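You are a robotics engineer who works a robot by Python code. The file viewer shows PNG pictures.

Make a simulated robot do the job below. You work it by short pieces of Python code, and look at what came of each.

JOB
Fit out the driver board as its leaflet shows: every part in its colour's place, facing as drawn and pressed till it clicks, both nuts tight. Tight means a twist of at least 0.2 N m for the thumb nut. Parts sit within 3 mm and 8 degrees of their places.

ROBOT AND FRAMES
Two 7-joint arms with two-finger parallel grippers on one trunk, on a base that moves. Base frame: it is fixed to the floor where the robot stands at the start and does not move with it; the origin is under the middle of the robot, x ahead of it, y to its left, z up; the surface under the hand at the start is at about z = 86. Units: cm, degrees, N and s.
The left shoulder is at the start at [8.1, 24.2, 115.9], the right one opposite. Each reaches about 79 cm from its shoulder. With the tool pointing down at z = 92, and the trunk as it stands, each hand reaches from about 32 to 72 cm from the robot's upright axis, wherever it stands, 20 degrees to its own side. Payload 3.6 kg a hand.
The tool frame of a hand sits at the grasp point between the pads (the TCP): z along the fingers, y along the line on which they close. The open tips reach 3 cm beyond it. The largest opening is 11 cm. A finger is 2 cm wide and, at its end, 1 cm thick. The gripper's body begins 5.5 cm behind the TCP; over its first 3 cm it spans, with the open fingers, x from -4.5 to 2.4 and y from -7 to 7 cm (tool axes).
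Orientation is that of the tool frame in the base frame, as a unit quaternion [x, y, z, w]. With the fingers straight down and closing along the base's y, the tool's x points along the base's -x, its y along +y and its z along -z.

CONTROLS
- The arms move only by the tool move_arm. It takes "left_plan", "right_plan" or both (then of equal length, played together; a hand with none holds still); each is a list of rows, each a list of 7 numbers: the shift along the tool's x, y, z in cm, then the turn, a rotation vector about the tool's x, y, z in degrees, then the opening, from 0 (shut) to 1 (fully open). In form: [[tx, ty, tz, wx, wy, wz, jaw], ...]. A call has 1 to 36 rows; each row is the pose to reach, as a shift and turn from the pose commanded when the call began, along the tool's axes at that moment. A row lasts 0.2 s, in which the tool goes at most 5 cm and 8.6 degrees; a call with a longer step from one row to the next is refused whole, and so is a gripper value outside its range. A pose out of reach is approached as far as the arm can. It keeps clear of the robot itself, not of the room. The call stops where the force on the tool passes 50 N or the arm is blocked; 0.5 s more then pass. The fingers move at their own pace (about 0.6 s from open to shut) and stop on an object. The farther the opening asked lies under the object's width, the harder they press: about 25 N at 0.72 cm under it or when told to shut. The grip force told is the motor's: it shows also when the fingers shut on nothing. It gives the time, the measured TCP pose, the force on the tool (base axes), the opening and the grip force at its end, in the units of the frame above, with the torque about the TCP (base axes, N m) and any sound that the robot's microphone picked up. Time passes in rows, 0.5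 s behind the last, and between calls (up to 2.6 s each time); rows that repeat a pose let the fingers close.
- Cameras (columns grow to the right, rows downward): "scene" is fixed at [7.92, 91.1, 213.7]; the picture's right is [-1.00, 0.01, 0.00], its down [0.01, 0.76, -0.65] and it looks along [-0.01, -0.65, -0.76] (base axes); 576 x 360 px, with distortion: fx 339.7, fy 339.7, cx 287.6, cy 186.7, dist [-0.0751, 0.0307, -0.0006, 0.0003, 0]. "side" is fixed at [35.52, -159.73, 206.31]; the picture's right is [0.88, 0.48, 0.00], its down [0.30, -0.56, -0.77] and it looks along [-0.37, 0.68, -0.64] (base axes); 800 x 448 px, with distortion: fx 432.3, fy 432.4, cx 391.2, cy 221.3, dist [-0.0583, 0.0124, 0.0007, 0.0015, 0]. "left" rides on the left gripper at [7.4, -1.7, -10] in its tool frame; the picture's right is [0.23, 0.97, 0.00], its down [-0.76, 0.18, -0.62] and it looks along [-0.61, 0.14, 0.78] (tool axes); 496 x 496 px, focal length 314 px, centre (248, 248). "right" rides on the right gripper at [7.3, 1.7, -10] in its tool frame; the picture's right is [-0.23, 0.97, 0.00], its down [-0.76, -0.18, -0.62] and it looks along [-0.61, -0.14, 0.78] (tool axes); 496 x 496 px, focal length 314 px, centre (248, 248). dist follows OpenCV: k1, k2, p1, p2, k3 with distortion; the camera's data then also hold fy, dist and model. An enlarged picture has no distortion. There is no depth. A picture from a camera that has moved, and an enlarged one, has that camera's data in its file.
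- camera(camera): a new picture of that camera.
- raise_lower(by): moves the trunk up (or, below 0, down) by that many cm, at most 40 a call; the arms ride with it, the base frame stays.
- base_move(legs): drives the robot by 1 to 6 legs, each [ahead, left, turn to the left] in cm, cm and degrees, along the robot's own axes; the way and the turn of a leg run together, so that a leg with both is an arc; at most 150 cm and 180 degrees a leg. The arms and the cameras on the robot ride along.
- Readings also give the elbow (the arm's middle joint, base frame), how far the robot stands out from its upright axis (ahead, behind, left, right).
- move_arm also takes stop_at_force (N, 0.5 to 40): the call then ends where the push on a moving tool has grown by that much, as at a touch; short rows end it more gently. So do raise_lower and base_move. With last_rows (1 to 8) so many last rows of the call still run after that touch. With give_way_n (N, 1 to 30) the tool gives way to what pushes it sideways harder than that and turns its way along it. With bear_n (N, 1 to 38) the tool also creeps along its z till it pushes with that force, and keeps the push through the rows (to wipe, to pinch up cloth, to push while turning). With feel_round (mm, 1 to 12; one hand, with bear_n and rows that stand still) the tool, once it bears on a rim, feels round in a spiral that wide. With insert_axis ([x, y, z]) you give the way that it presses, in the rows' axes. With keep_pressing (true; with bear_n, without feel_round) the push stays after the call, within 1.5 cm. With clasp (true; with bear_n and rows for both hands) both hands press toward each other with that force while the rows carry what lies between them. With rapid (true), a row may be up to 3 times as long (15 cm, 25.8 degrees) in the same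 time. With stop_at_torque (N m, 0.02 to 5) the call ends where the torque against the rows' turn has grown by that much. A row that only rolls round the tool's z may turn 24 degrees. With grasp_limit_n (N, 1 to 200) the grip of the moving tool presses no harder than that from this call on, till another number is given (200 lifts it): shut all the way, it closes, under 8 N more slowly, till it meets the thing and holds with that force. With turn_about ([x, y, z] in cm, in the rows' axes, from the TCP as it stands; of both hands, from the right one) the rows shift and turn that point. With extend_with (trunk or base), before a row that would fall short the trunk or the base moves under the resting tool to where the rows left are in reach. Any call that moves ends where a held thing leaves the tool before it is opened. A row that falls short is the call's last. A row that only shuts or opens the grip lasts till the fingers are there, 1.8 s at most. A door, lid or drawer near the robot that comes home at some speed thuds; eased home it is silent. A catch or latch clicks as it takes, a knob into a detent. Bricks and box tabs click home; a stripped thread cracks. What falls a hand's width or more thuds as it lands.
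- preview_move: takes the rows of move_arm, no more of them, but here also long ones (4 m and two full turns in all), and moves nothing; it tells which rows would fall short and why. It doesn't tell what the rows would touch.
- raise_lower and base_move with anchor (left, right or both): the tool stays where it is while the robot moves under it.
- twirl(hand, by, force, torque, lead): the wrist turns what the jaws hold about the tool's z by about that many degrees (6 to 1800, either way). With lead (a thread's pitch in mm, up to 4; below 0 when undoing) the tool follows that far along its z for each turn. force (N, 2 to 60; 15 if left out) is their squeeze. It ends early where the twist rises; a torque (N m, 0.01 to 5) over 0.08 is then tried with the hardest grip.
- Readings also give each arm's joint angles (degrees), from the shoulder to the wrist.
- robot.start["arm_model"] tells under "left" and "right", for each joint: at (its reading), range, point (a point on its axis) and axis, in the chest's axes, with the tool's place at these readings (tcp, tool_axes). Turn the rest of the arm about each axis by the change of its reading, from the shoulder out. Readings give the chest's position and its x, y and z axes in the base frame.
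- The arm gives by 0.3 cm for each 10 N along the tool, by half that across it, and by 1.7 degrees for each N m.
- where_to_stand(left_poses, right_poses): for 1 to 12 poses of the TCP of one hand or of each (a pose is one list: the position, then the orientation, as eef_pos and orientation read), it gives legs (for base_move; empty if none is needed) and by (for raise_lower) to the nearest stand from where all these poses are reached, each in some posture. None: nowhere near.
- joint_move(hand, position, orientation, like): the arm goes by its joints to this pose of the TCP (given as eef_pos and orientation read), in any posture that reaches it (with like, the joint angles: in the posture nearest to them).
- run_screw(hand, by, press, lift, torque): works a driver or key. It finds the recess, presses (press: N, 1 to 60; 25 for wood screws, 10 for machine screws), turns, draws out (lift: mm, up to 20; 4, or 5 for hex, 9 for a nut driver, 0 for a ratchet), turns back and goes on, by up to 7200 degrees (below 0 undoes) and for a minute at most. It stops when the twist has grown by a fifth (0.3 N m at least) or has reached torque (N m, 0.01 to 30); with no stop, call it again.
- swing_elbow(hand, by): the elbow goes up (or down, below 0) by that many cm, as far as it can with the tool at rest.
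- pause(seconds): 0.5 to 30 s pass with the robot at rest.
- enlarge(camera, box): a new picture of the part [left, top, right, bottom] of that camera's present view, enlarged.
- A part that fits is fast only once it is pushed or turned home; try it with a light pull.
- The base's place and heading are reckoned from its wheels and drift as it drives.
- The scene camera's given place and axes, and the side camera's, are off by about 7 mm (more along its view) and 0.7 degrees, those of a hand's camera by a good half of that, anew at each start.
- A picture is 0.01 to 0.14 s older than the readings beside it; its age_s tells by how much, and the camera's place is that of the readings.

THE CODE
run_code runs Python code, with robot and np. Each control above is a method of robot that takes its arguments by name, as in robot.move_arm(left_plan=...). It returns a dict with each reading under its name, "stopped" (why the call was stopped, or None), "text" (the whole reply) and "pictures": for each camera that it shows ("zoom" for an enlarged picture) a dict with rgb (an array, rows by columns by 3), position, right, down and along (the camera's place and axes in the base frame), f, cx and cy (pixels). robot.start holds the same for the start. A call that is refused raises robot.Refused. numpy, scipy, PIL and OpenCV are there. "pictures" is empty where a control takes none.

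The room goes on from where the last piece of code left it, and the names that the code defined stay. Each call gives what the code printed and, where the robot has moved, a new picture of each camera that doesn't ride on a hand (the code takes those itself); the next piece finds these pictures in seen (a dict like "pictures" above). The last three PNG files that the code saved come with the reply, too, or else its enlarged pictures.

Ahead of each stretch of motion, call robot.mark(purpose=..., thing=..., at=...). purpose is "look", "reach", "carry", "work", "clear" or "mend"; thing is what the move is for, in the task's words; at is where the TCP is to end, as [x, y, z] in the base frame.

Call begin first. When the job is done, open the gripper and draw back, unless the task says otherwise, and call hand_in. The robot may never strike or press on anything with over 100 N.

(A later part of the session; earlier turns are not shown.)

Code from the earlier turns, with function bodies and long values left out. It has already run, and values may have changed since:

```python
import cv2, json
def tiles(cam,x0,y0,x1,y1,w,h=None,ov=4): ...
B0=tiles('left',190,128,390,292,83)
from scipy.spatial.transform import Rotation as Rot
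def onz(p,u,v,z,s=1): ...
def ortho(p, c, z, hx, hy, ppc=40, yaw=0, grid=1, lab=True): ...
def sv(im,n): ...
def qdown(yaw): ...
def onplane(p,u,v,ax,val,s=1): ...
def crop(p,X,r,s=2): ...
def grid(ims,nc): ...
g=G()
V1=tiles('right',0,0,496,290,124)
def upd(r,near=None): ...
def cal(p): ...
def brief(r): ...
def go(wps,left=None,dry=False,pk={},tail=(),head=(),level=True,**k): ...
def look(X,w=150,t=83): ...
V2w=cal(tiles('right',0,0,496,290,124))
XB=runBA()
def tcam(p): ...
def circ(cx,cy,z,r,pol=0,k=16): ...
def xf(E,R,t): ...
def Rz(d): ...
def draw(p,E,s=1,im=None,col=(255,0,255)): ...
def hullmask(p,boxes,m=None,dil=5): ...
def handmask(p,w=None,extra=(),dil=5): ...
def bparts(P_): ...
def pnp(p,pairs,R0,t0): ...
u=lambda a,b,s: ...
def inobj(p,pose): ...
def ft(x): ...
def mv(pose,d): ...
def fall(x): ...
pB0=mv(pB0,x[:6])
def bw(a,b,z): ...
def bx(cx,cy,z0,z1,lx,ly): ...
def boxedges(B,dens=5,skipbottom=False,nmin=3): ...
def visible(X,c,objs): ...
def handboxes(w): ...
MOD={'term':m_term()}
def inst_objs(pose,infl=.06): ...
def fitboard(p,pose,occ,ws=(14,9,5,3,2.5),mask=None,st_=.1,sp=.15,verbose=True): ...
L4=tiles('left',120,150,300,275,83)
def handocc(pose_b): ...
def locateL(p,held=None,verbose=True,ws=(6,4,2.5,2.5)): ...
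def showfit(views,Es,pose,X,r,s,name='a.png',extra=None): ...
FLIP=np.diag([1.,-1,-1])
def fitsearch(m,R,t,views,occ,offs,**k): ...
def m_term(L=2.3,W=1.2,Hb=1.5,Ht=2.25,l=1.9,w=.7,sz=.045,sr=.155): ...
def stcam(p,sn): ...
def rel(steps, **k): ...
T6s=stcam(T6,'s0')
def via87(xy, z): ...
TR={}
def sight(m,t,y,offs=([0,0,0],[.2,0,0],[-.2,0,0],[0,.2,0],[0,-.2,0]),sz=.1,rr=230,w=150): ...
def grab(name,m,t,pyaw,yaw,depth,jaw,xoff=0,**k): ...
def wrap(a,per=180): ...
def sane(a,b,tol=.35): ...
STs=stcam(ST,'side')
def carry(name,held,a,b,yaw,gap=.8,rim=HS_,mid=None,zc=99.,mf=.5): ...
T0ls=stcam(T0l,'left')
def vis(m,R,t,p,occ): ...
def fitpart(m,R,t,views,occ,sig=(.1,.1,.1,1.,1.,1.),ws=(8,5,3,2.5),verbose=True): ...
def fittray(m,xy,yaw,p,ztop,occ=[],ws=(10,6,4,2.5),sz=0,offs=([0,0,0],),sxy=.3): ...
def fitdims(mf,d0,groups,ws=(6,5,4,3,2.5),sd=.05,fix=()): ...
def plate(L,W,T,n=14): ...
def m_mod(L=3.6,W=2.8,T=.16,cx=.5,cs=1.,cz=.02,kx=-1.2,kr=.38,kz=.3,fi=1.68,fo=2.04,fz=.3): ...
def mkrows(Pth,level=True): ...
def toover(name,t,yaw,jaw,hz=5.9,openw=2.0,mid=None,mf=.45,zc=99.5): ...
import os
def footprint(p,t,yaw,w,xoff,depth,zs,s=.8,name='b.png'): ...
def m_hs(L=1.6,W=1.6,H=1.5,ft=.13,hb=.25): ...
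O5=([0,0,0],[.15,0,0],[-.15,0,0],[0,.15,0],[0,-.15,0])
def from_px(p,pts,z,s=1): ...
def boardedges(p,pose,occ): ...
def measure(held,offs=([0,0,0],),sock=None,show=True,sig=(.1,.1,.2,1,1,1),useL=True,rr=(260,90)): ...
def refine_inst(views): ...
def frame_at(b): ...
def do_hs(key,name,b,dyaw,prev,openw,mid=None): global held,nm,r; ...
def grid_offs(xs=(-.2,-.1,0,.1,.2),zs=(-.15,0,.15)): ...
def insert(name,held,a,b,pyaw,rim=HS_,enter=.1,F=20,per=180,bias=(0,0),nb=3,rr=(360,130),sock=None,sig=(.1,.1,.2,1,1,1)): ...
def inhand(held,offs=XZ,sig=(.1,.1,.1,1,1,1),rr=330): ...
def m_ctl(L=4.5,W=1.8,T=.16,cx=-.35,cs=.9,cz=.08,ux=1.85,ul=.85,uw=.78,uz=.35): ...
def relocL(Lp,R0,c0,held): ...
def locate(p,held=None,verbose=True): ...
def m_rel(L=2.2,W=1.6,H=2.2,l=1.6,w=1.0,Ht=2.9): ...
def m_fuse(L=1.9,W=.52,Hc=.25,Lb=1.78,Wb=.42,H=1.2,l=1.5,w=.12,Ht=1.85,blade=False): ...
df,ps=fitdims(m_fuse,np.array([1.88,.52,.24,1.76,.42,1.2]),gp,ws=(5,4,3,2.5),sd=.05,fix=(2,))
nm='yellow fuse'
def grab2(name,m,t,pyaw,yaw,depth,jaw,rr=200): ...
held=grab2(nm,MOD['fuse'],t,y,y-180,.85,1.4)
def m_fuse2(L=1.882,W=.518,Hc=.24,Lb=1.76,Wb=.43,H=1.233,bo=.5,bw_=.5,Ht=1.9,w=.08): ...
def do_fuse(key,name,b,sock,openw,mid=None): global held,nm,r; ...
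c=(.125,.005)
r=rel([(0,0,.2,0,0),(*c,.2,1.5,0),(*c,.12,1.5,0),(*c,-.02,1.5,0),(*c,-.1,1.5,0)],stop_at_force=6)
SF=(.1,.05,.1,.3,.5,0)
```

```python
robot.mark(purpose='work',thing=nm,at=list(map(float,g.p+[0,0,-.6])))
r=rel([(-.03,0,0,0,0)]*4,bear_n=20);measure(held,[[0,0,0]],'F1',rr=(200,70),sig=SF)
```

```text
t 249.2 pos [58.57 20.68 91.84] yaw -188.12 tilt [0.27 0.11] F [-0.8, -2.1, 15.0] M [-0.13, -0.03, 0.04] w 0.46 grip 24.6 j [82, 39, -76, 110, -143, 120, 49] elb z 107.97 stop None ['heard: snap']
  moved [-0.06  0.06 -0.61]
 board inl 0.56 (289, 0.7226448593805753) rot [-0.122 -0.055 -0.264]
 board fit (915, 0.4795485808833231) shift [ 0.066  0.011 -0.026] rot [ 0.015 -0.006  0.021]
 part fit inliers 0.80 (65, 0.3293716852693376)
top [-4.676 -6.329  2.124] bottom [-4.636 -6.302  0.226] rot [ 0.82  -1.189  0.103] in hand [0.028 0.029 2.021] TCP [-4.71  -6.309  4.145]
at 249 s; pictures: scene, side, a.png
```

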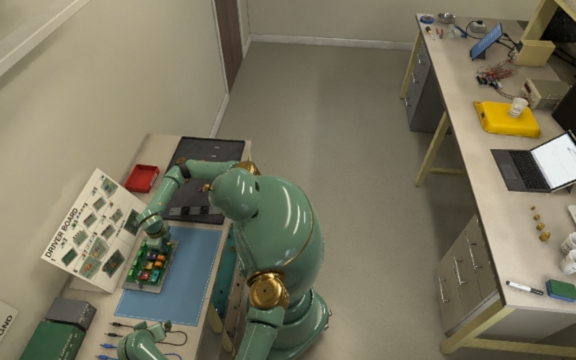

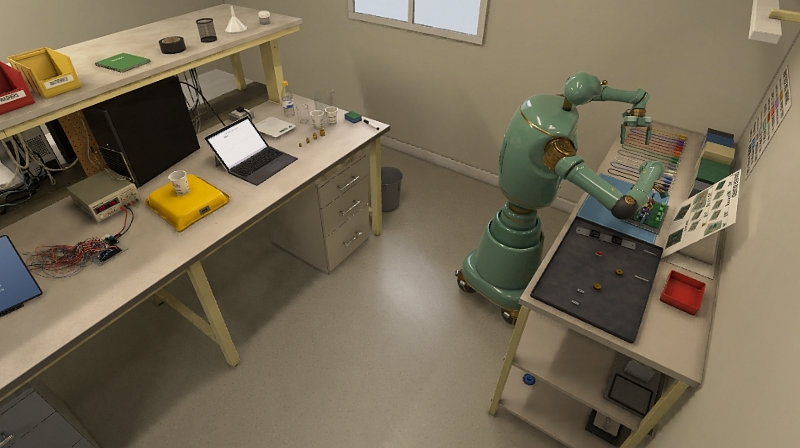

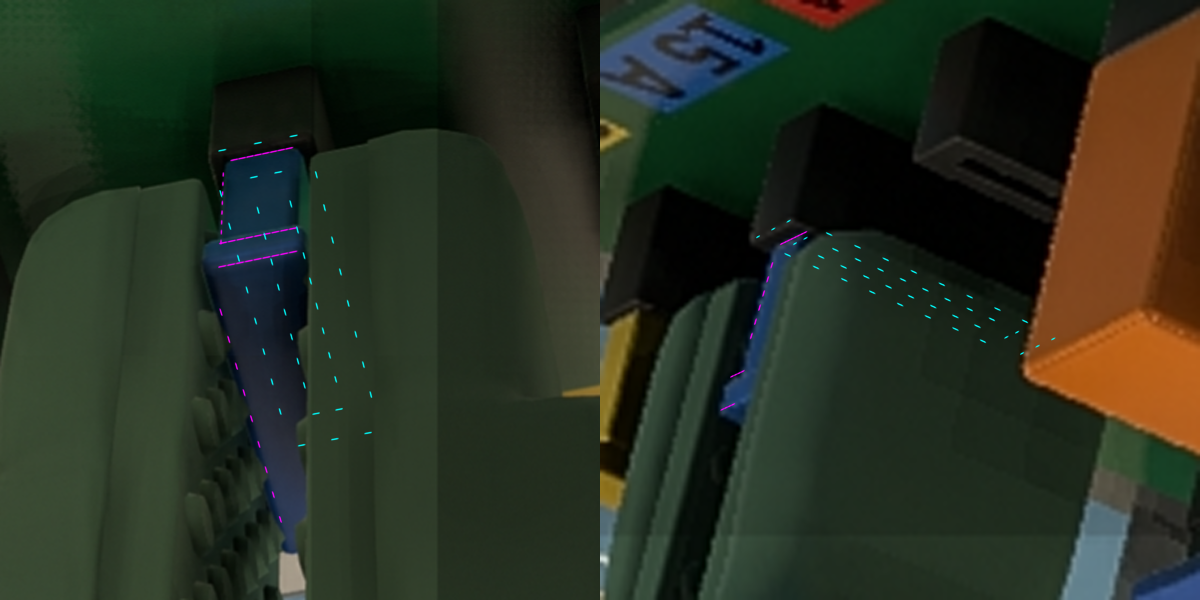

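```python
g.inst.append((MOD['fuse'],Rz(0),np.r_[-4.7,-6.3,2.11]))
t,y=TR['Fr'];t=t+g.off+[-.03,0,-.03]
r=toover((nm,'red fuse'),t,y-180,1.6,openw=.85,hz=6.0,zc=100.5);nm='red fuse'
held=None;g.Tb=(g.B[0].T@g.R,g.B[0].T@(g.p-g.B[1]))
l=locateL(tiles('left',120,150,300,275,83));dz=refine_inst([l])
sv(cv2.resize((255*(l['rgb'][::-1,::-1]/255.)**.7).astype(np.uint8)[60:620,100:1040],None,fx=1.5,fy=1.5,interpolation=cv2.INTER_CUBIC),'a.png')
t,y=sight(m_fuse(*df),t,y,rr=200,sz=.02)
```

```text
t 254.0 pos [ 49.28 -12.42  93.57] yaw -186.56 tilt [ 0.27 -0.16] F [0.0, -0.9, 1.0] M [-0.01, 0.0, 0.0] w 1.62 grip 0.0 j [78, 106, -78, 129, -120, 94, 14] elb z 117.76 stop None []
 board fit (980, 0.47322208302509833) shift [-0.053 -0.048  0.007] rot [-0.035 -0.016 -0.067]
edges [1763] med px 0.43
heights [2.481 2.485 2.488 2.49  1.574 1.588 1.595 1.587 3.089 3.106 3.11  3.111 1.627 3.084 3.08  2.109 2.097]
 part fit inliers 0.60 (84, 0.40350259702428215)
seen at [ 49.246 -12.259  88.024] yaw -7.26 diff [-0.052  0.119 -0.156]
at 254 s; pictures: scene, side, a.png, b.png
```

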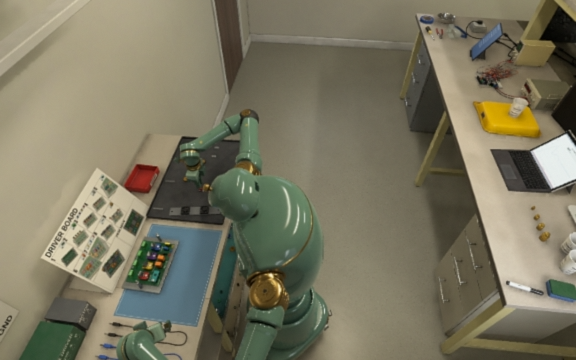

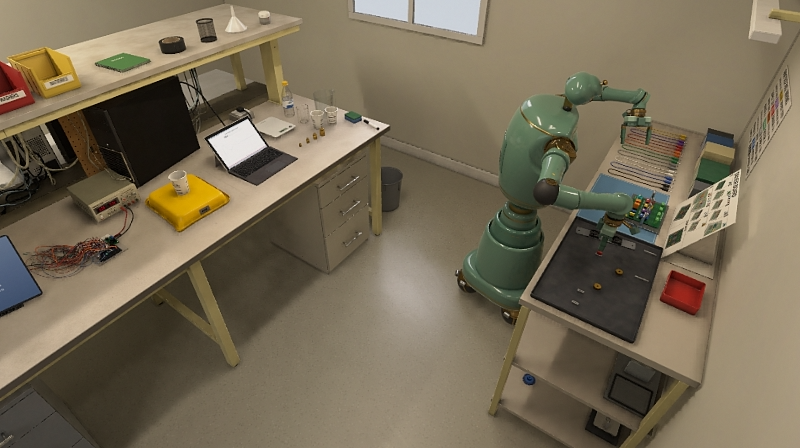

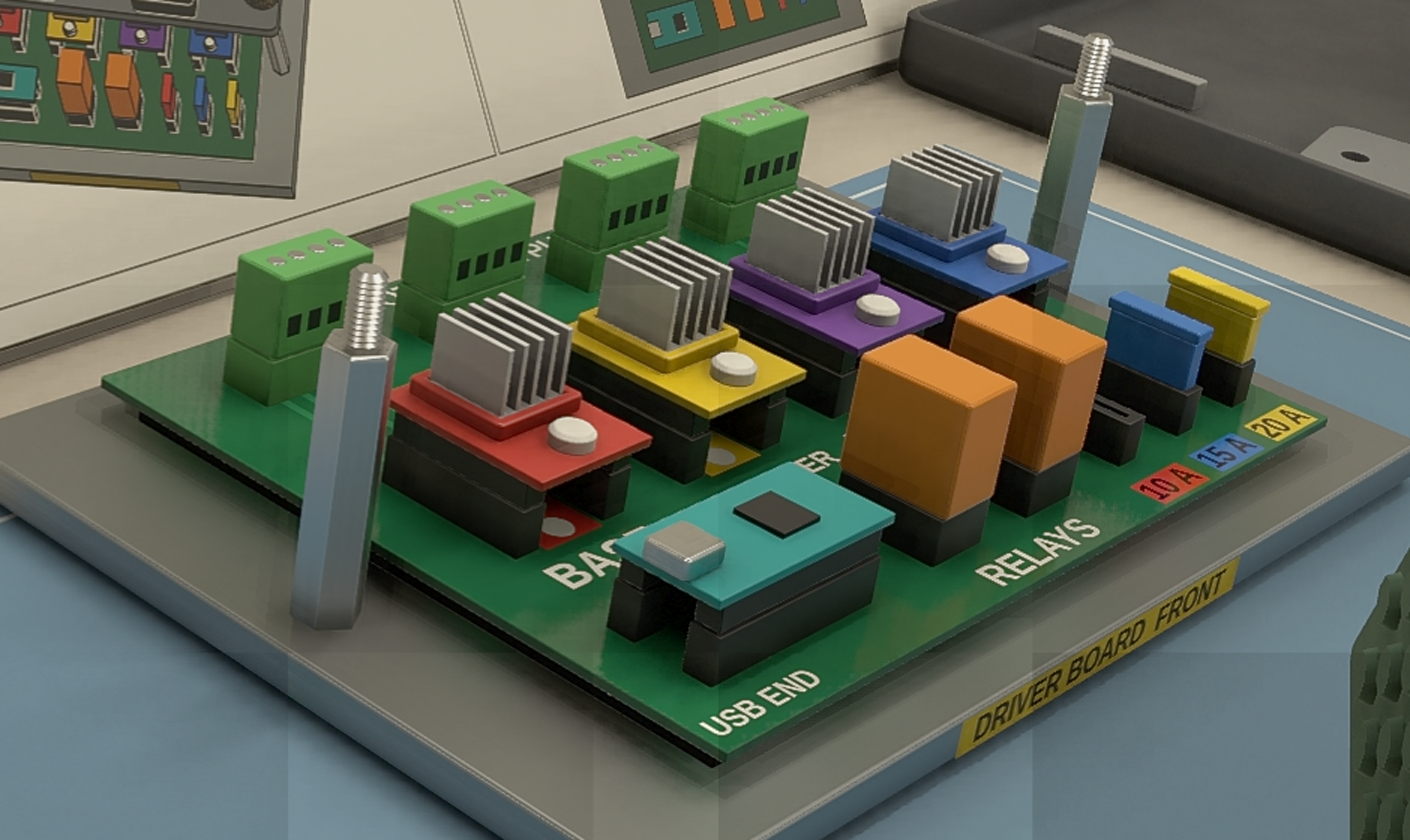

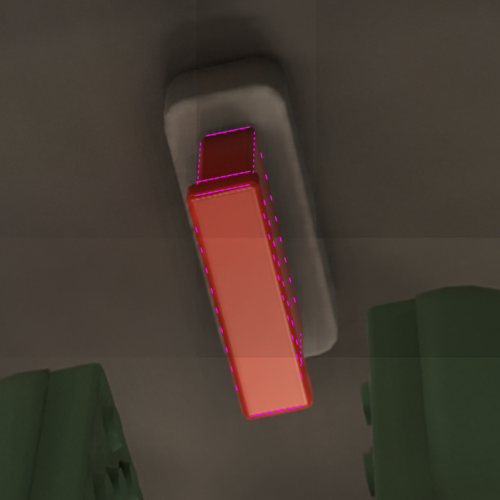

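```python
hz_=[2.48]*4+[1.59]*4+[3.1]*4+[1.62,3.08,3.08,2.1,2.1]
g.inst=[(m,R,np.r_[t_[:2],z]) for (m,R,t_),z in zip(g.inst,hz_)]
t,y,_=fittray(m_fuse(*df),t[:2]+[.07,0],y,g.V,88.16,ws=(6,4,2.5));print(t,y)
held=grab2(nm,m_fuse(*df),t,y,y-180,.87,1.4);held[0]=MOD['fuse'];held[1]=FLIP.copy()
r=carry(nm,held,-4.7,-4.2,g.byaw-180,zc=100.5,gap=.75)
if r:
    g.Tb=(g.B[0].T@g.R,g.B[0].T@(g.p-g.B[1]))
    measure(held,grid_offs((-.1,0,.1)),'F0',rr=(200,70),sig=SF)
os.remove('b.png')
```

```text
part fit inliers 0.55 (78, 0.42501174752403253)
[ 49.292 -12.264  88.16 ] -8.193008338191609
t 255.3 pos [ 49.51 -12.3   90.29] yaw -187.95 tilt [-0.   -0.16] F [0.5, -0.2, -0.4] M [-0.03, -0.02, -0.01] w 1.44 grip 0.0 j [78, 104, -84, 128, -122, 89, 19] elb z 117.06 stop None []
 part fit inliers 0.91 (91, 0.3950730085520875)
in hand [-0.199  0.056  2.28 ] [ 1.518 -0.438  1.269]
t 256.2 pos [ 49.35 -12.39  90.31] yaw -187.91 tilt [ 0.02 -0.09] F [-0.1, 0.0, -0.4] M [-0.01, -0.02, 0.01] w 0.46 grip 24.7 j [78, 104, -84, 128, -122, 89, 19] elb z 117.25 stop None []
t 259.5 pos [59.16 22.54 93.22] yaw -187.93 tilt [-0.03 -0.15] F [-0.9, -0.7, 0.0] M [-0.02, 0.03, 0.02] w 0.46 grip 24.7 j [84, 35, -76, 107, -143, 122, 48] elb z 108.7 stop None []
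 board inl 0.61 (389, 0.6189269408057464) rot [-0.     0.103 -0.044]
 board fit (962, 0.43531014480893443) shift [-0.036  0.022  0.027] rot [0.063 0.109 0.094]
 part fit inliers 0.71 (89, 0.4481679847556639)
top [-4.433 -4.312  3.5  ] bottom [-4.362 -4.332  1.604] rot [-0.611 -2.13   0.084] in hand [-0.133 -0.001  2.072] TCP [-4.304 -4.307  5.572]
at 259 s; pictures: scene, side, a.png
```

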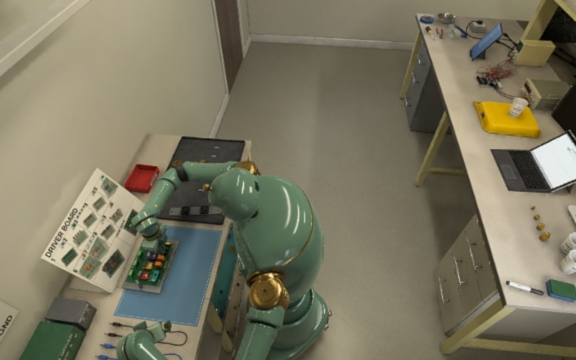

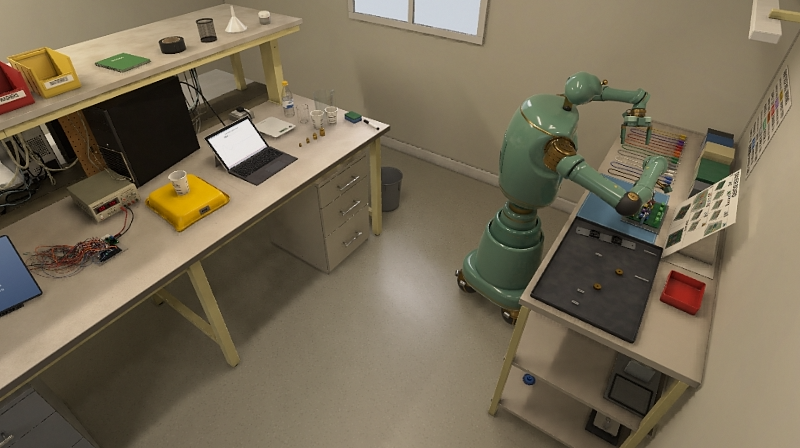

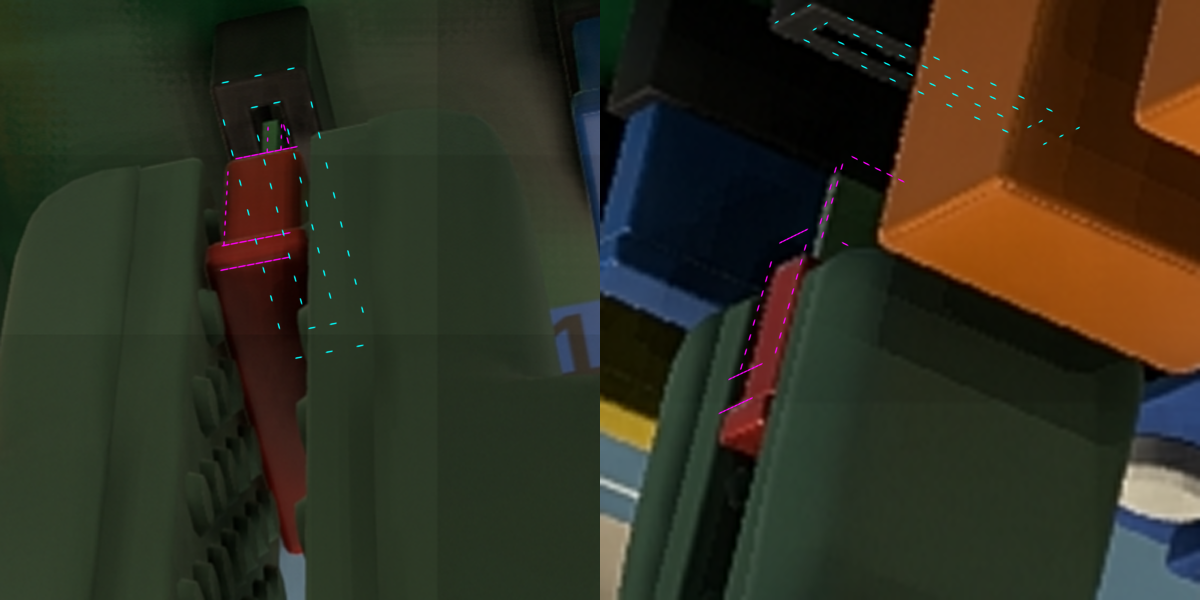

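```python
held[1]=FLIP.copy();held[2]=np.array([-.03,.02,1.9])
measure(held,grid_offs((-.05,0,.05),(-.06,0,.06)),'F0',rr=(200,70),sig=(.1,.03,.1,.2,.3,0))
```

```text
board inl 0.61 (390, 0.5924696425488336) rot [ 0.002  0.09  -0.037]
 board fit (963, 0.434489001556831) shift [-0.001  0.001  0.001] rot [0.001 0.001 0.003]
 part fit inliers 0.94 (94, 0.36260151376925837)
top [-4.351 -4.342  3.614] bottom [-4.353 -4.309  1.717] rot [0.984 0.047 0.067] in hand [-0.051  0.03   1.958] TCP [-4.302 -4.307  5.573]
at 259 s; pictures: a.png
```

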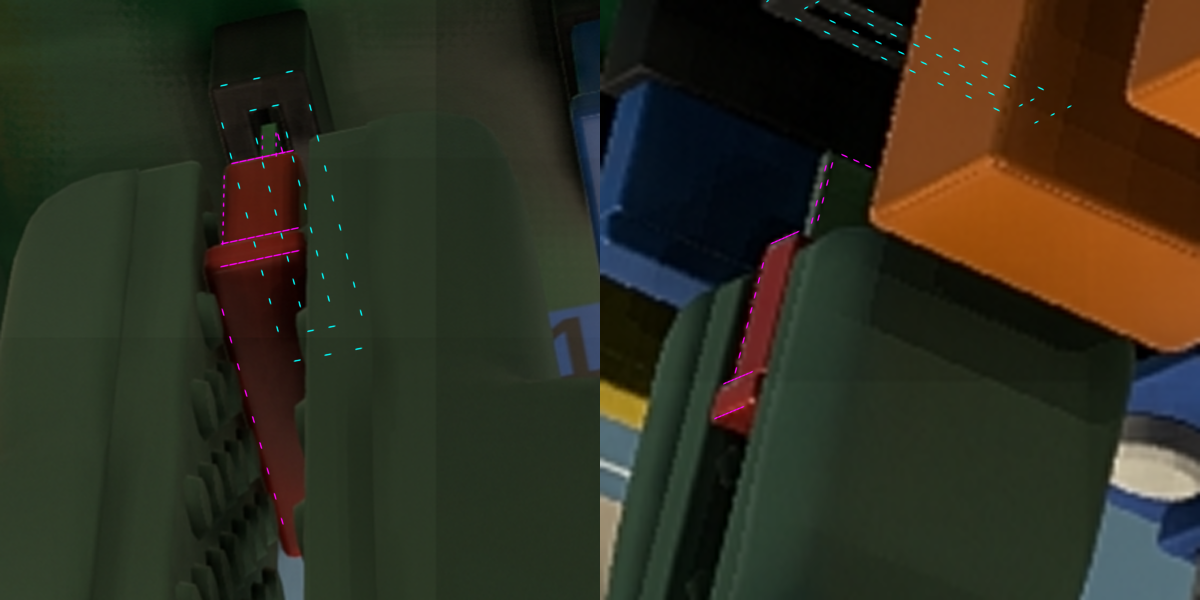

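```python
SF=(.1,.03,.1,.2,.3,0)
r=insert(nm,held,-4.7,-4.2,0,sock='F0',rr=(200,70),F=20,sig=SF,enter=.12,bias=(.01,-.01),nb=4)
```

```text
correction [-0.338  0.11 ] turn -0.07 gap 0.84
t 260.7 pos [58.84 22.7  92.45] yaw -187.90 tilt [-0.   -0.13] F [0.4, -0.5, 0.8] M [0.01, -0.01, -0.02] w 0.46 grip 25.2 j [83, 35, -76, 108, -144, 122, 48] elb z 108.17 stop None []
  moved [-0.33  0.12 -0.77]
 board inl 0.57 (369, 0.6437984659598415) rot [0.021 0.097 0.069]
 board fit (949, 0.458168990837121) shift [ 0.013  0.005 -0.003] rot [-0.001 -0.02  -0.01 ]
 part fit inliers 0.89 (97, 0.31390976069636567)
top [-4.742 -4.223  2.819] bottom [-4.74  -4.184  0.921] rot [ 1.187 -0.047 -0.005] in hand [-0.054  0.029  1.966] TCP [-4.691 -4.189  4.784]
t 261.7 pos [58.84 22.69 91.75] yaw -187.96 tilt [ 0.25 -0.14] F [1.0, -2.3, 16.0] M [-0.11, -0.04, -0.01] w 0.46 grip 25.4 j [82, 35, -76, 107, -144, 120, 49] elb z 107.74 stop None ['heard: snap']
  moved [ 0.   -0.01 -0.7 ]
 board inl 0.56 (378, 0.7672467751716999) rot [-0.068  0.032 -0.166]
 board fit (944, 0.46073581058031343) shift [ 0.07   0.022 -0.026] rot [-0.021  0.016  0.002]
 part fit inliers 0.84 (69, 0.18206851578633323)
top [-4.71  -4.218  2.14 ] bottom [-4.705 -4.199  0.242] rot [ 0.559 -0.147  0.164] in hand [-0.042  0.017  1.939] TCP [-4.678 -4.2    4.078]
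at 262 s; pictures: scene, side, a.png
```

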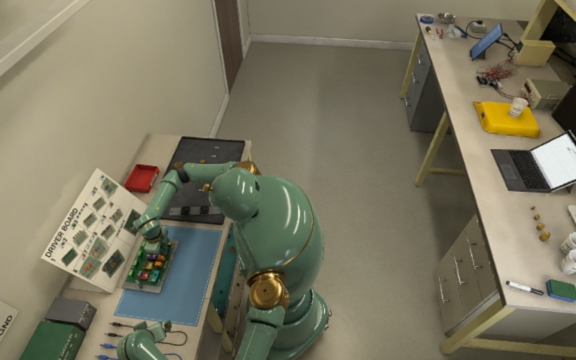

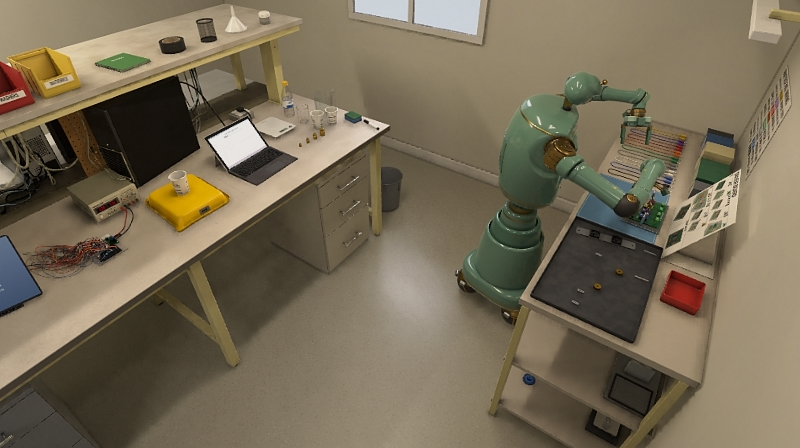

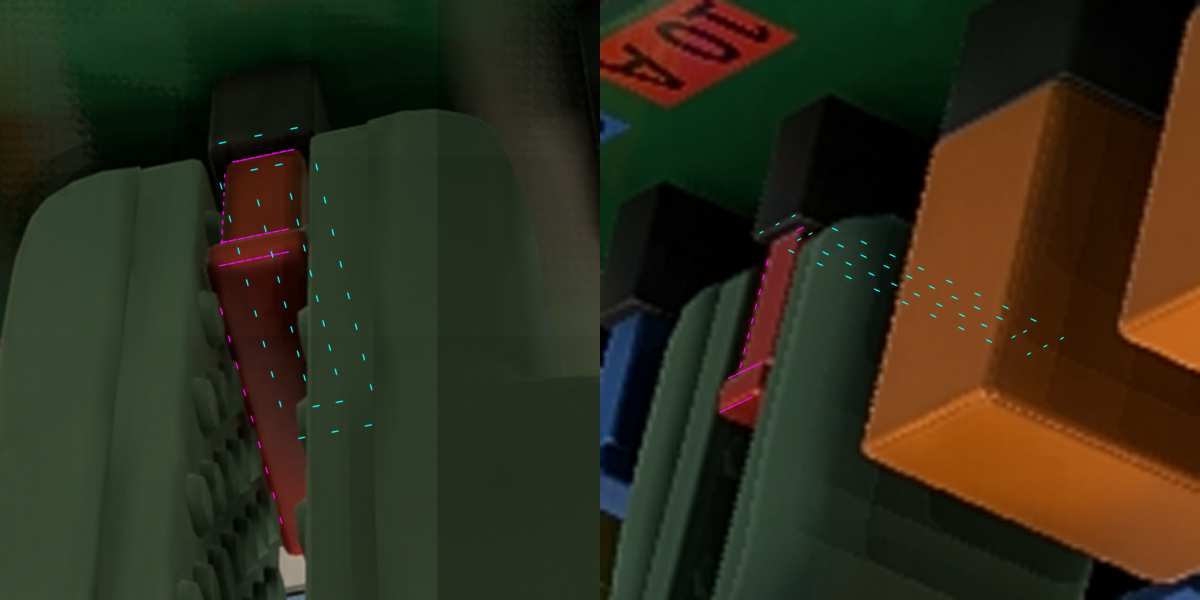

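```python
g.inst.append((MOD['fuse'],Rz(0),np.r_[-4.7,-4.2,2.1]))
def m_bar(L=23.4,W=4.2,T=.4,hx=10.7,hr=.33,fx=4.35,fs=4.0,fh=1.0,ur=.8,uz=1.0,rr=1.88):
    Ep,sl=plate(L,W,T,n=30)
    fans=[bx(s*fx,0,0,fh,fs,fs) for s in(1,-1)]
    E=[Ep]+[circ(s*hx,0,.003,hr,-1,16) for s in(1,-1)]
    for s,B in zip((1,-1),fans): E+=[boxedges(B,0,nmin=10),circ(s*fx,0,fh+.004,rr,-1,24)]
    E=np.vstack(E)
    return dict(boxes=[bx(0,0,-T,0,L,W)]+fans,E=E,h=T,sil=np.r_[sl,np.zeros(len(E)-len(sl),bool)])
h1=XB['h1'];h2=onz(STs,957,540,h1[2],1.5);h1b=onz(STs,476,405,h1[2],1.5);print(h1,h1b,h2,np.linalg.norm(h2-h1b))
ax=(h2-h1b)/np.linalg.norm(h2-h1b);yb=np.degrees(np.arctan2(ax[1],ax[0]));cb=h1+ax*10.7;print(cb,yb)
db=np.array([23.4,4.2,.4,10.7,.33,4.35,4.0,1.0,.8,1.0,1.88])
vb=[T6s,STs,T0ls,stcam(V1,'s1'),stcam(V2w,'s2')]
ims=[ortho(p,cb,h1[2],3,13,55,yaw=yb-90,lab=True) for p in (T6s,STs,T0ls)]
sv(np.vstack(ims),'a.png')
l=g.views[1];v=g.views[0]
b0=inobj(B0,pB0);l4=inobj(L4,pnp(L4,[((-7,9.5,0),u(603,224,1.2)),((7,9.5,0),u(1097,521,1.2)),((-7,-9.5,0),u(118,491,1.2)),((-1.2,6.6,0),u(733,405,1.2)),((-1.2,2.2,0),u(601,463,1.2))],*g.B))
sv(grid([cv2.resize(crop(p,X,r_)['rgb'],(400,400),interpolation=cv2.INTER_CUBIC) for p,X,r_ in((b0,[0,-10.7,4.6],55),(l,[0,10.7,4.6],55),(l,[0,-10.7,4.6],55))],3),'b.png')
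```

```text
[39.702 -0.697 86.79 ] [39.681 -0.605 86.79 ] [61.156  0.119 86.79 ] 21.487113955358005
[50.395 -0.336 86.79 ] 1.9320604122937695
pnp 3.0713986898730354
at 262 s; pictures: a.png, b.png
```

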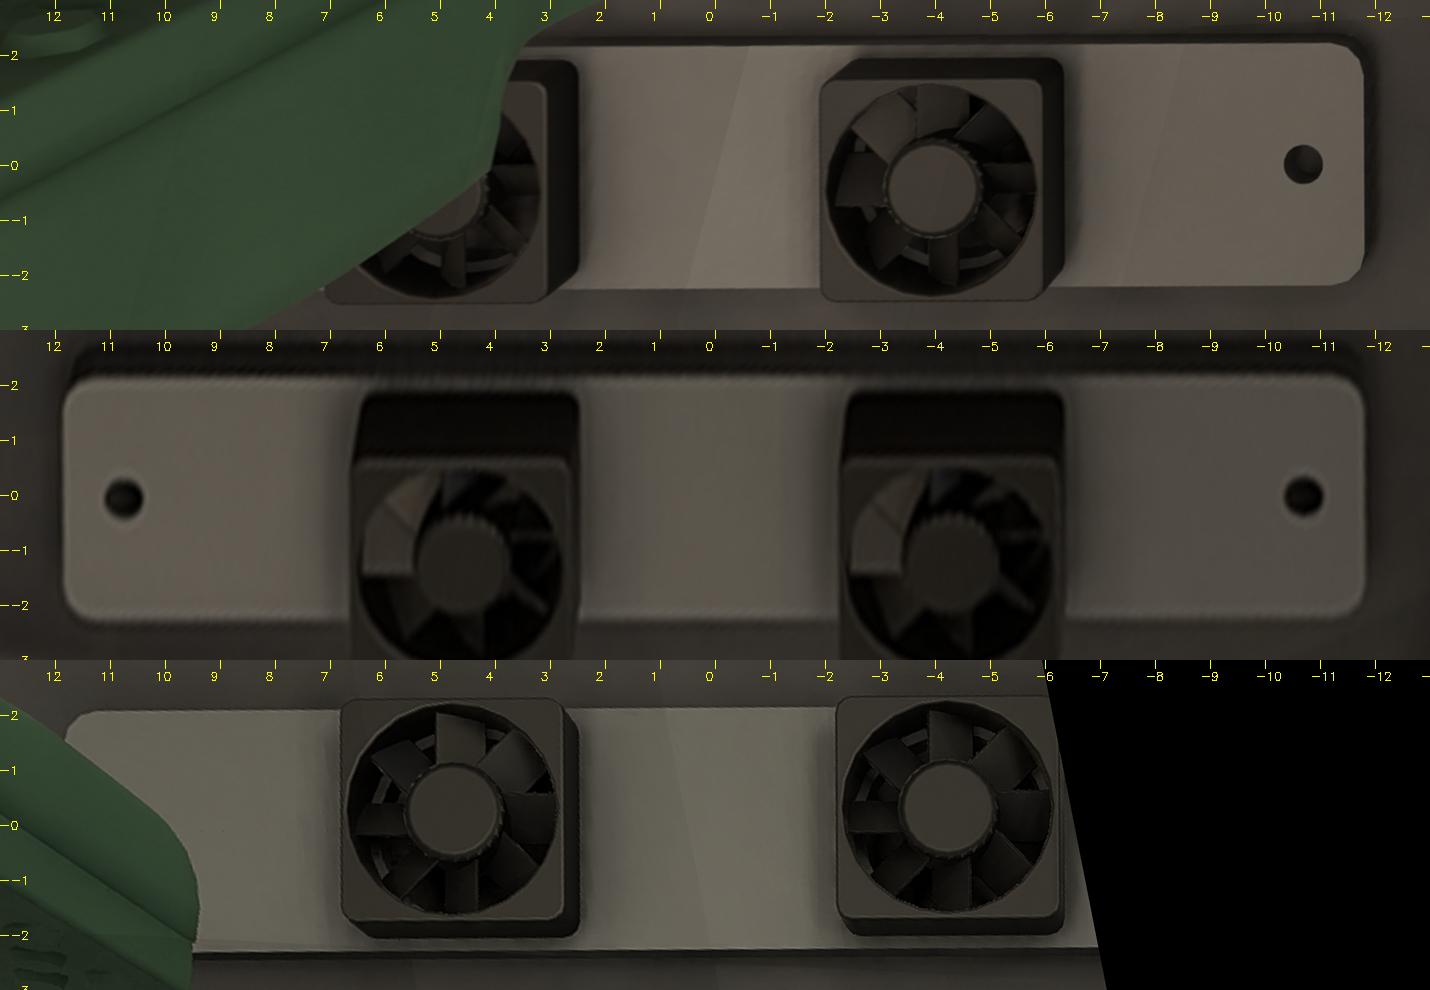

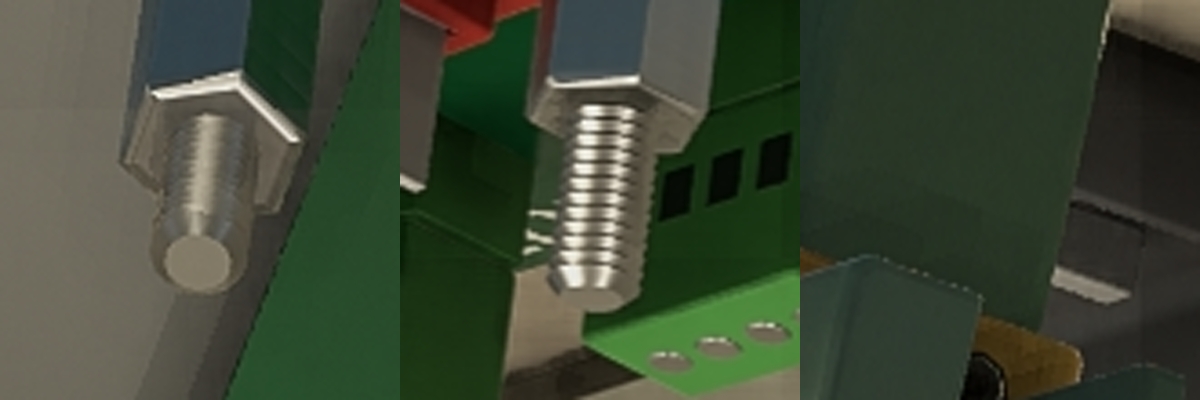

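```python
ca=crop(b0,[0,-10.7,4.6],55);cl=crop(l,[0,10.7,4.6],55);s_=400/110
print('right tip',onplane(ca,198,262,0,0,s_),'shoulder',onplane(ca,212,143,0,0,s_),'left tip',onplane(cl,195,299,0,0,s_),'shoulder',onplane(cl,218,117,0,0,s_))
db=np.array([23.6,4.4,.4,10.7,.35,4.4,3.97,1.0,.8,1.0,1.88])
fo=[(Rz(0),np.zeros(3),[],0)]
def stocc(sn,w):
    c,R=g.cams[sn];Rt=R@g.HR.T;return [(Rt,c-Rt@g.HC,handboxes(w),.15)]
db,ps=fitdims(m_bar,db,[(Rz(yb),cb,[T6s],stocc('s0',11)),(Rz(yb),cb,[T0ls],[]),(Rz(yb),cb,[stcam(V1,'s1')],[]),(Rz(yb),cb,[STs],[])],ws=(8,6,4,3,2.5),fix=(3,8,9));print(db,[(p[1],np.degrees(np.arctan2(p[0][1,0],p[0][0,0]))) for p in ps])
MOD['bar']=m_bar(*db);TR['bar']=(ps[0][1],np.degrees(np.arctan2(ps[0][0][1,0],ps[0][0][0,0])))
t,y=TR['bar'];t=np.r_[t[:2],86.77]+g.off+[-.03,0,0]
r=toover((nm,'fan bar'),t,y-180,5.6,openw=.85,hz=6.8,zc=100.5);nm='fan bar'
if r:
    V=cal(tiles('right',110,0,400,290,83));occ=[(g.R,g.p,handboxes(g.r['right_width']),.1)]
    t2,y,R=fittray(MOD['bar'],t[:2],y,V,t[2],occ,offs=O5,sz=.1,ws=(14,8,4,2.5));print(t2,y,t2-t);t=t2
    sv(draw(V,xf(g.Es[0],R,t),.5),'a.png')
```

```text
right tip [  0.    -10.684   5.235] shoulder [  0.    -10.695   3.891] left tip [ 0.    10.743  5.283] shoulder [ 0.    10.736  4.011]
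edges [204, 242, 63, 354] med px 0.23
[23.605  4.384  0.056 10.7    0.355  4.401  3.966  0.956  0.8    1.     1.869] [(array([50.387, -0.314, 86.867]), np.float64(2.2389124325614125)), (array([50.427, -0.273, 86.818]), np.float64(2.2697873144513006)), (array([50.376, -0.274, 86.774]), np.float64(2.2440520756611617)), (array([50.392, -0.485, 86.951]), np.float64(1.9486198987373065))]
t 266.3 pos [50.15 -0.46 92.85] yaw -177.97 tilt [ 0.3  -0.21] F [0.1, 0.6, -0.4] M [0.0, -0.05, -0.02] w 5.63 grip 0.0 j [76, 86, -73, 137, -130, 105, 28] elb z 114.14 stop None []
 part fit inliers 0.50 (267, 0.29234682292387293)
[50.296 -0.468 86.773] 2.246289692168069 [ 0.089 -0.005 -0.037]
at 266 s; pictures: scene, side, a.png
```

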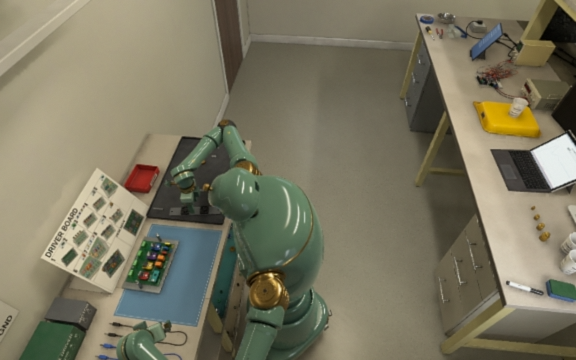

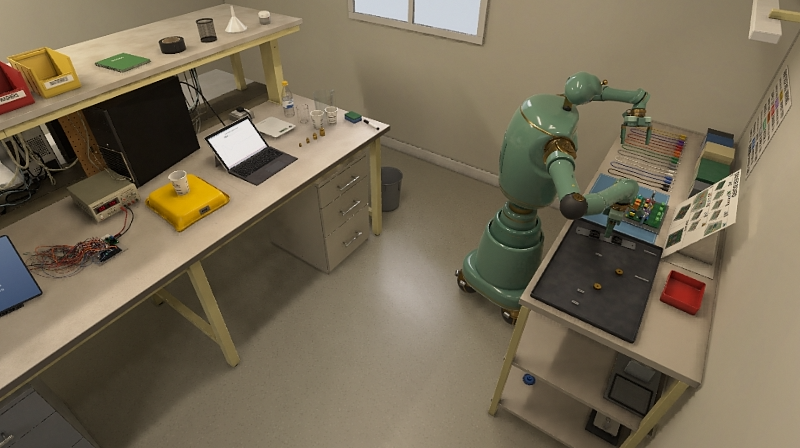

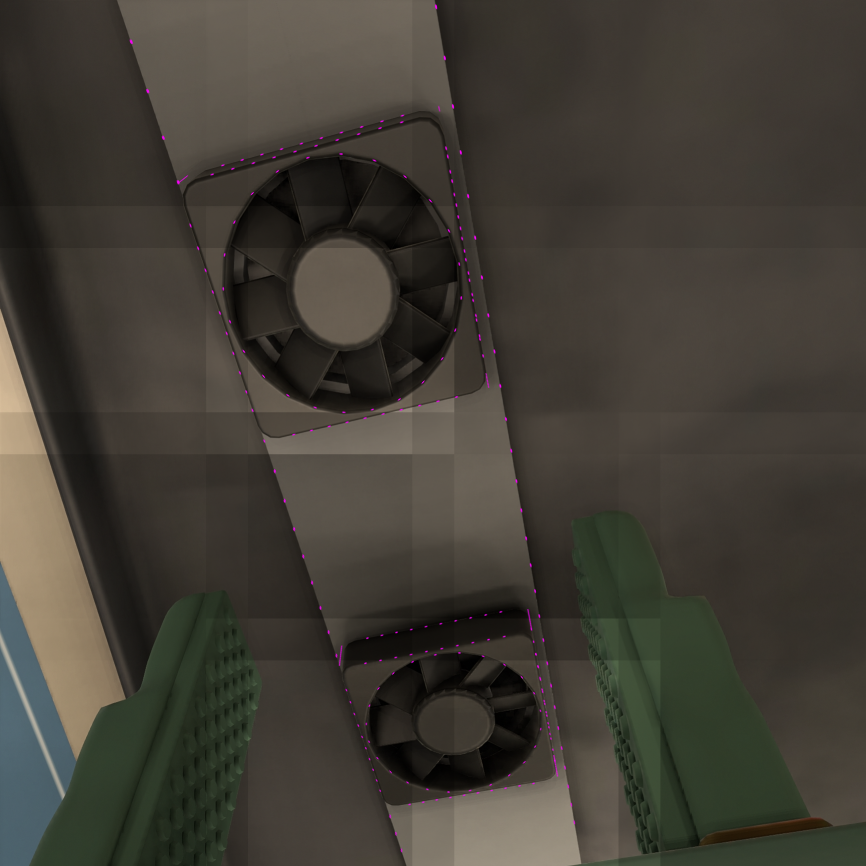

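```python
def m_bar2():
    m=m_bar(23.6,4.385,.42,10.7,.355,4.4,3.966,.956,.8,1.,1.869);n=120
    keep=np.r_[np.ones(n,bool),np.zeros(n,bool),np.ones(len(m['E'])-2*n,bool)]
    E=m['E'][keep];E=np.vstack([E]+[circ(s*4.4,0,.956+.004,.8,0,16) for s in()]);return dict(boxes=m['boxes'],E=E,h=.42)
MOD['bar']=m_bar2()
robot.mark(purpose='reach',thing=nm,at=[float(t[0]),float(t[1]),89.38])
Pth=np.array([[*t[:2],z,y-180,5.2/11] for z in(92.3,91.5,90.7,90.1,89.7,89.5,89.35,89.2,89.05)])
r=robot.move_arm(right_plan=mkrows(Pth),stop_at_force=3);g.jaw=5.2/11;upd(r);brief(r)
V=look(g.p-[0,0,2.6],220);tc=tcam(V);Rv=Rot.from_quat(qdown(y-180)).as_matrix()
held=[MOD['bar'],Rv.T@Rz(y),np.array([0,0,2.55])]
inhand(held,[np.array([x,yy,0]) for x in(-.1,0,.1) for yy in(-.1,0,.1)],sig=(.1,.1,.1,.2,.2,1),rr=450)
```

```text
t 269.2 pos [50.3  -0.43 89.31] yaw -177.52 tilt [ 0.12 -0.11] F [-0.2, -0.6, 1.9] M [0.06, 0.06, 0.01] w 5.21 grip 0.0 j [71, 84, -76, 135, -133, 98, 31] elb z 112.97 stop stopped in row 9 (right hand): the force on the tool changed by as much as was asked; the commanded pose now lies on the row's line, as far along as the tool got ["stopped in row 9 (right hand): the force on the tool changed by as much as was asked; the commanded pose now lies on the row's line, as far along as the tool got"]
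 part fit inliers 0.36 (113, 0.23651839732217622)
in hand [-0.079  0.006  2.527] [ 0.035  0.263 -0.285]
at 269 s; pictures: scene, side, b.png
```

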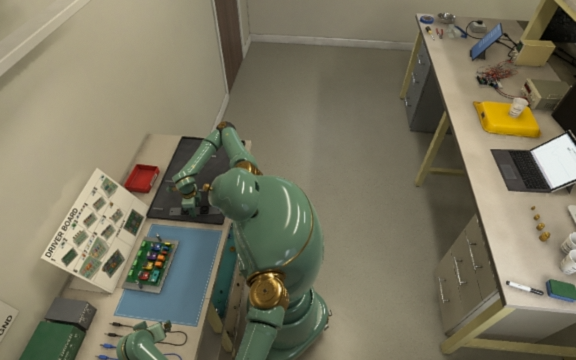

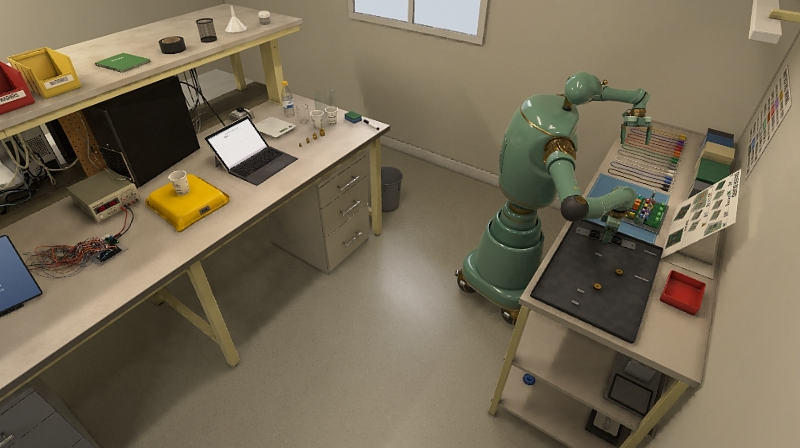

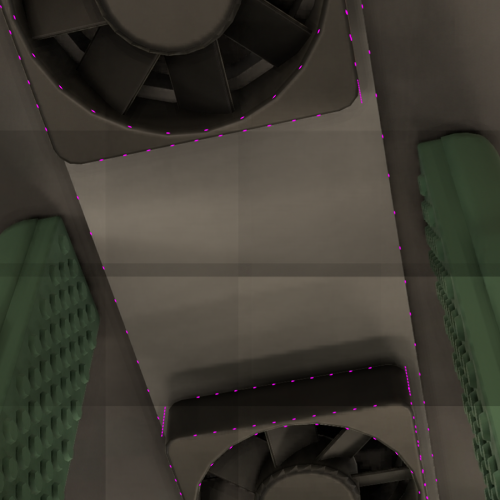

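```python
r=robot.move_arm(right_plan=[[0,0,-.1,0,0,0,5.2/11],[0,0,-.1,0,0,0,0]]);g.jaw=0;upd(r);brief(r)
def inhand_bar(held):
    V=cal(tiles('right',110,0,400,290,83));tc=tcam(V)
    pp=fitsearch(held[0],held[1],held[2],[tc],[(np.eye(3),np.zeros(3),handboxes(g.r['right_width']),.05)],np.array([[0,0,0.],[0,0,.1],[0,0,-.1]]),sig=(.1,.1,.1,1,1,1),ws=(12,8,5,3,2.5))
    print('in hand',pp[1],Rot.from_matrix(FLIP@pp[0]).as_euler('xyz',degrees=True));held[1],held[2]=pp
inhand_bar(held)
ZS=5.26;ZSH=3.95
if 4.0<g.r['right_width']<4.45:
    yaw=g.byaw-90;Rv=Rot.from_quat(qdown(yaw)).as_matrix();tg=bw(0,0,ZS+.7+.42)-Rv@held[2];p=g.p.copy()
    robot.mark(purpose='carry',thing=nm,at=list(map(float,tg)))
    r=go([((p[0],p[1],97.5),g.yaw,0),((56,9,100),-140,0),((tg[0],tg[1],100),yaw,0),(tg,yaw,0)],pk=dict(vmax=3,wmax=6))
    inhand_bar(held)
    Lp=tiles('left',120,150,300,295,83);sv(cv2.resize(Lp['rgb'][::-1,::-1],None,fx=1.3,fy=1.3,interpolation=cv2.INTER_CUBIC),'a.png')
```

```text
t 270.3 pos [50.36 -0.52 89.41] yaw -177.50 tilt [-0.07 -0.1 ] F [1.3, -0.5, 0.2] M [-0.03, 0.0, 0.01] w 4.35 grip 24.9 j [71, 84, -76, 135, -132, 98, 31] elb z 112.97 stop None []
 part fit inliers 0.47 (163, 0.4157926821960688)
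in hand [-0.04   0.009  2.553] [-0.069 -0.123 -0.347]
t 274.3 pos [64.23 26.21 96.58] yaw -98.33 tilt [-0.06 -0.17] F [0.0, -0.3, -0.3] M [-0.02, 0.0, 0.03] w 4.35 grip 24.9 j [96, 27, -84, 91, -132, 115, -44] elb z 113.76 stop None []
 part fit inliers 0.54 (172, 0.3339737516792694)
in hand [-0.012  0.006  2.53 ] [ 0.119  0.17  -0.308]
at 274 s; pictures: scene, side, a.png
```

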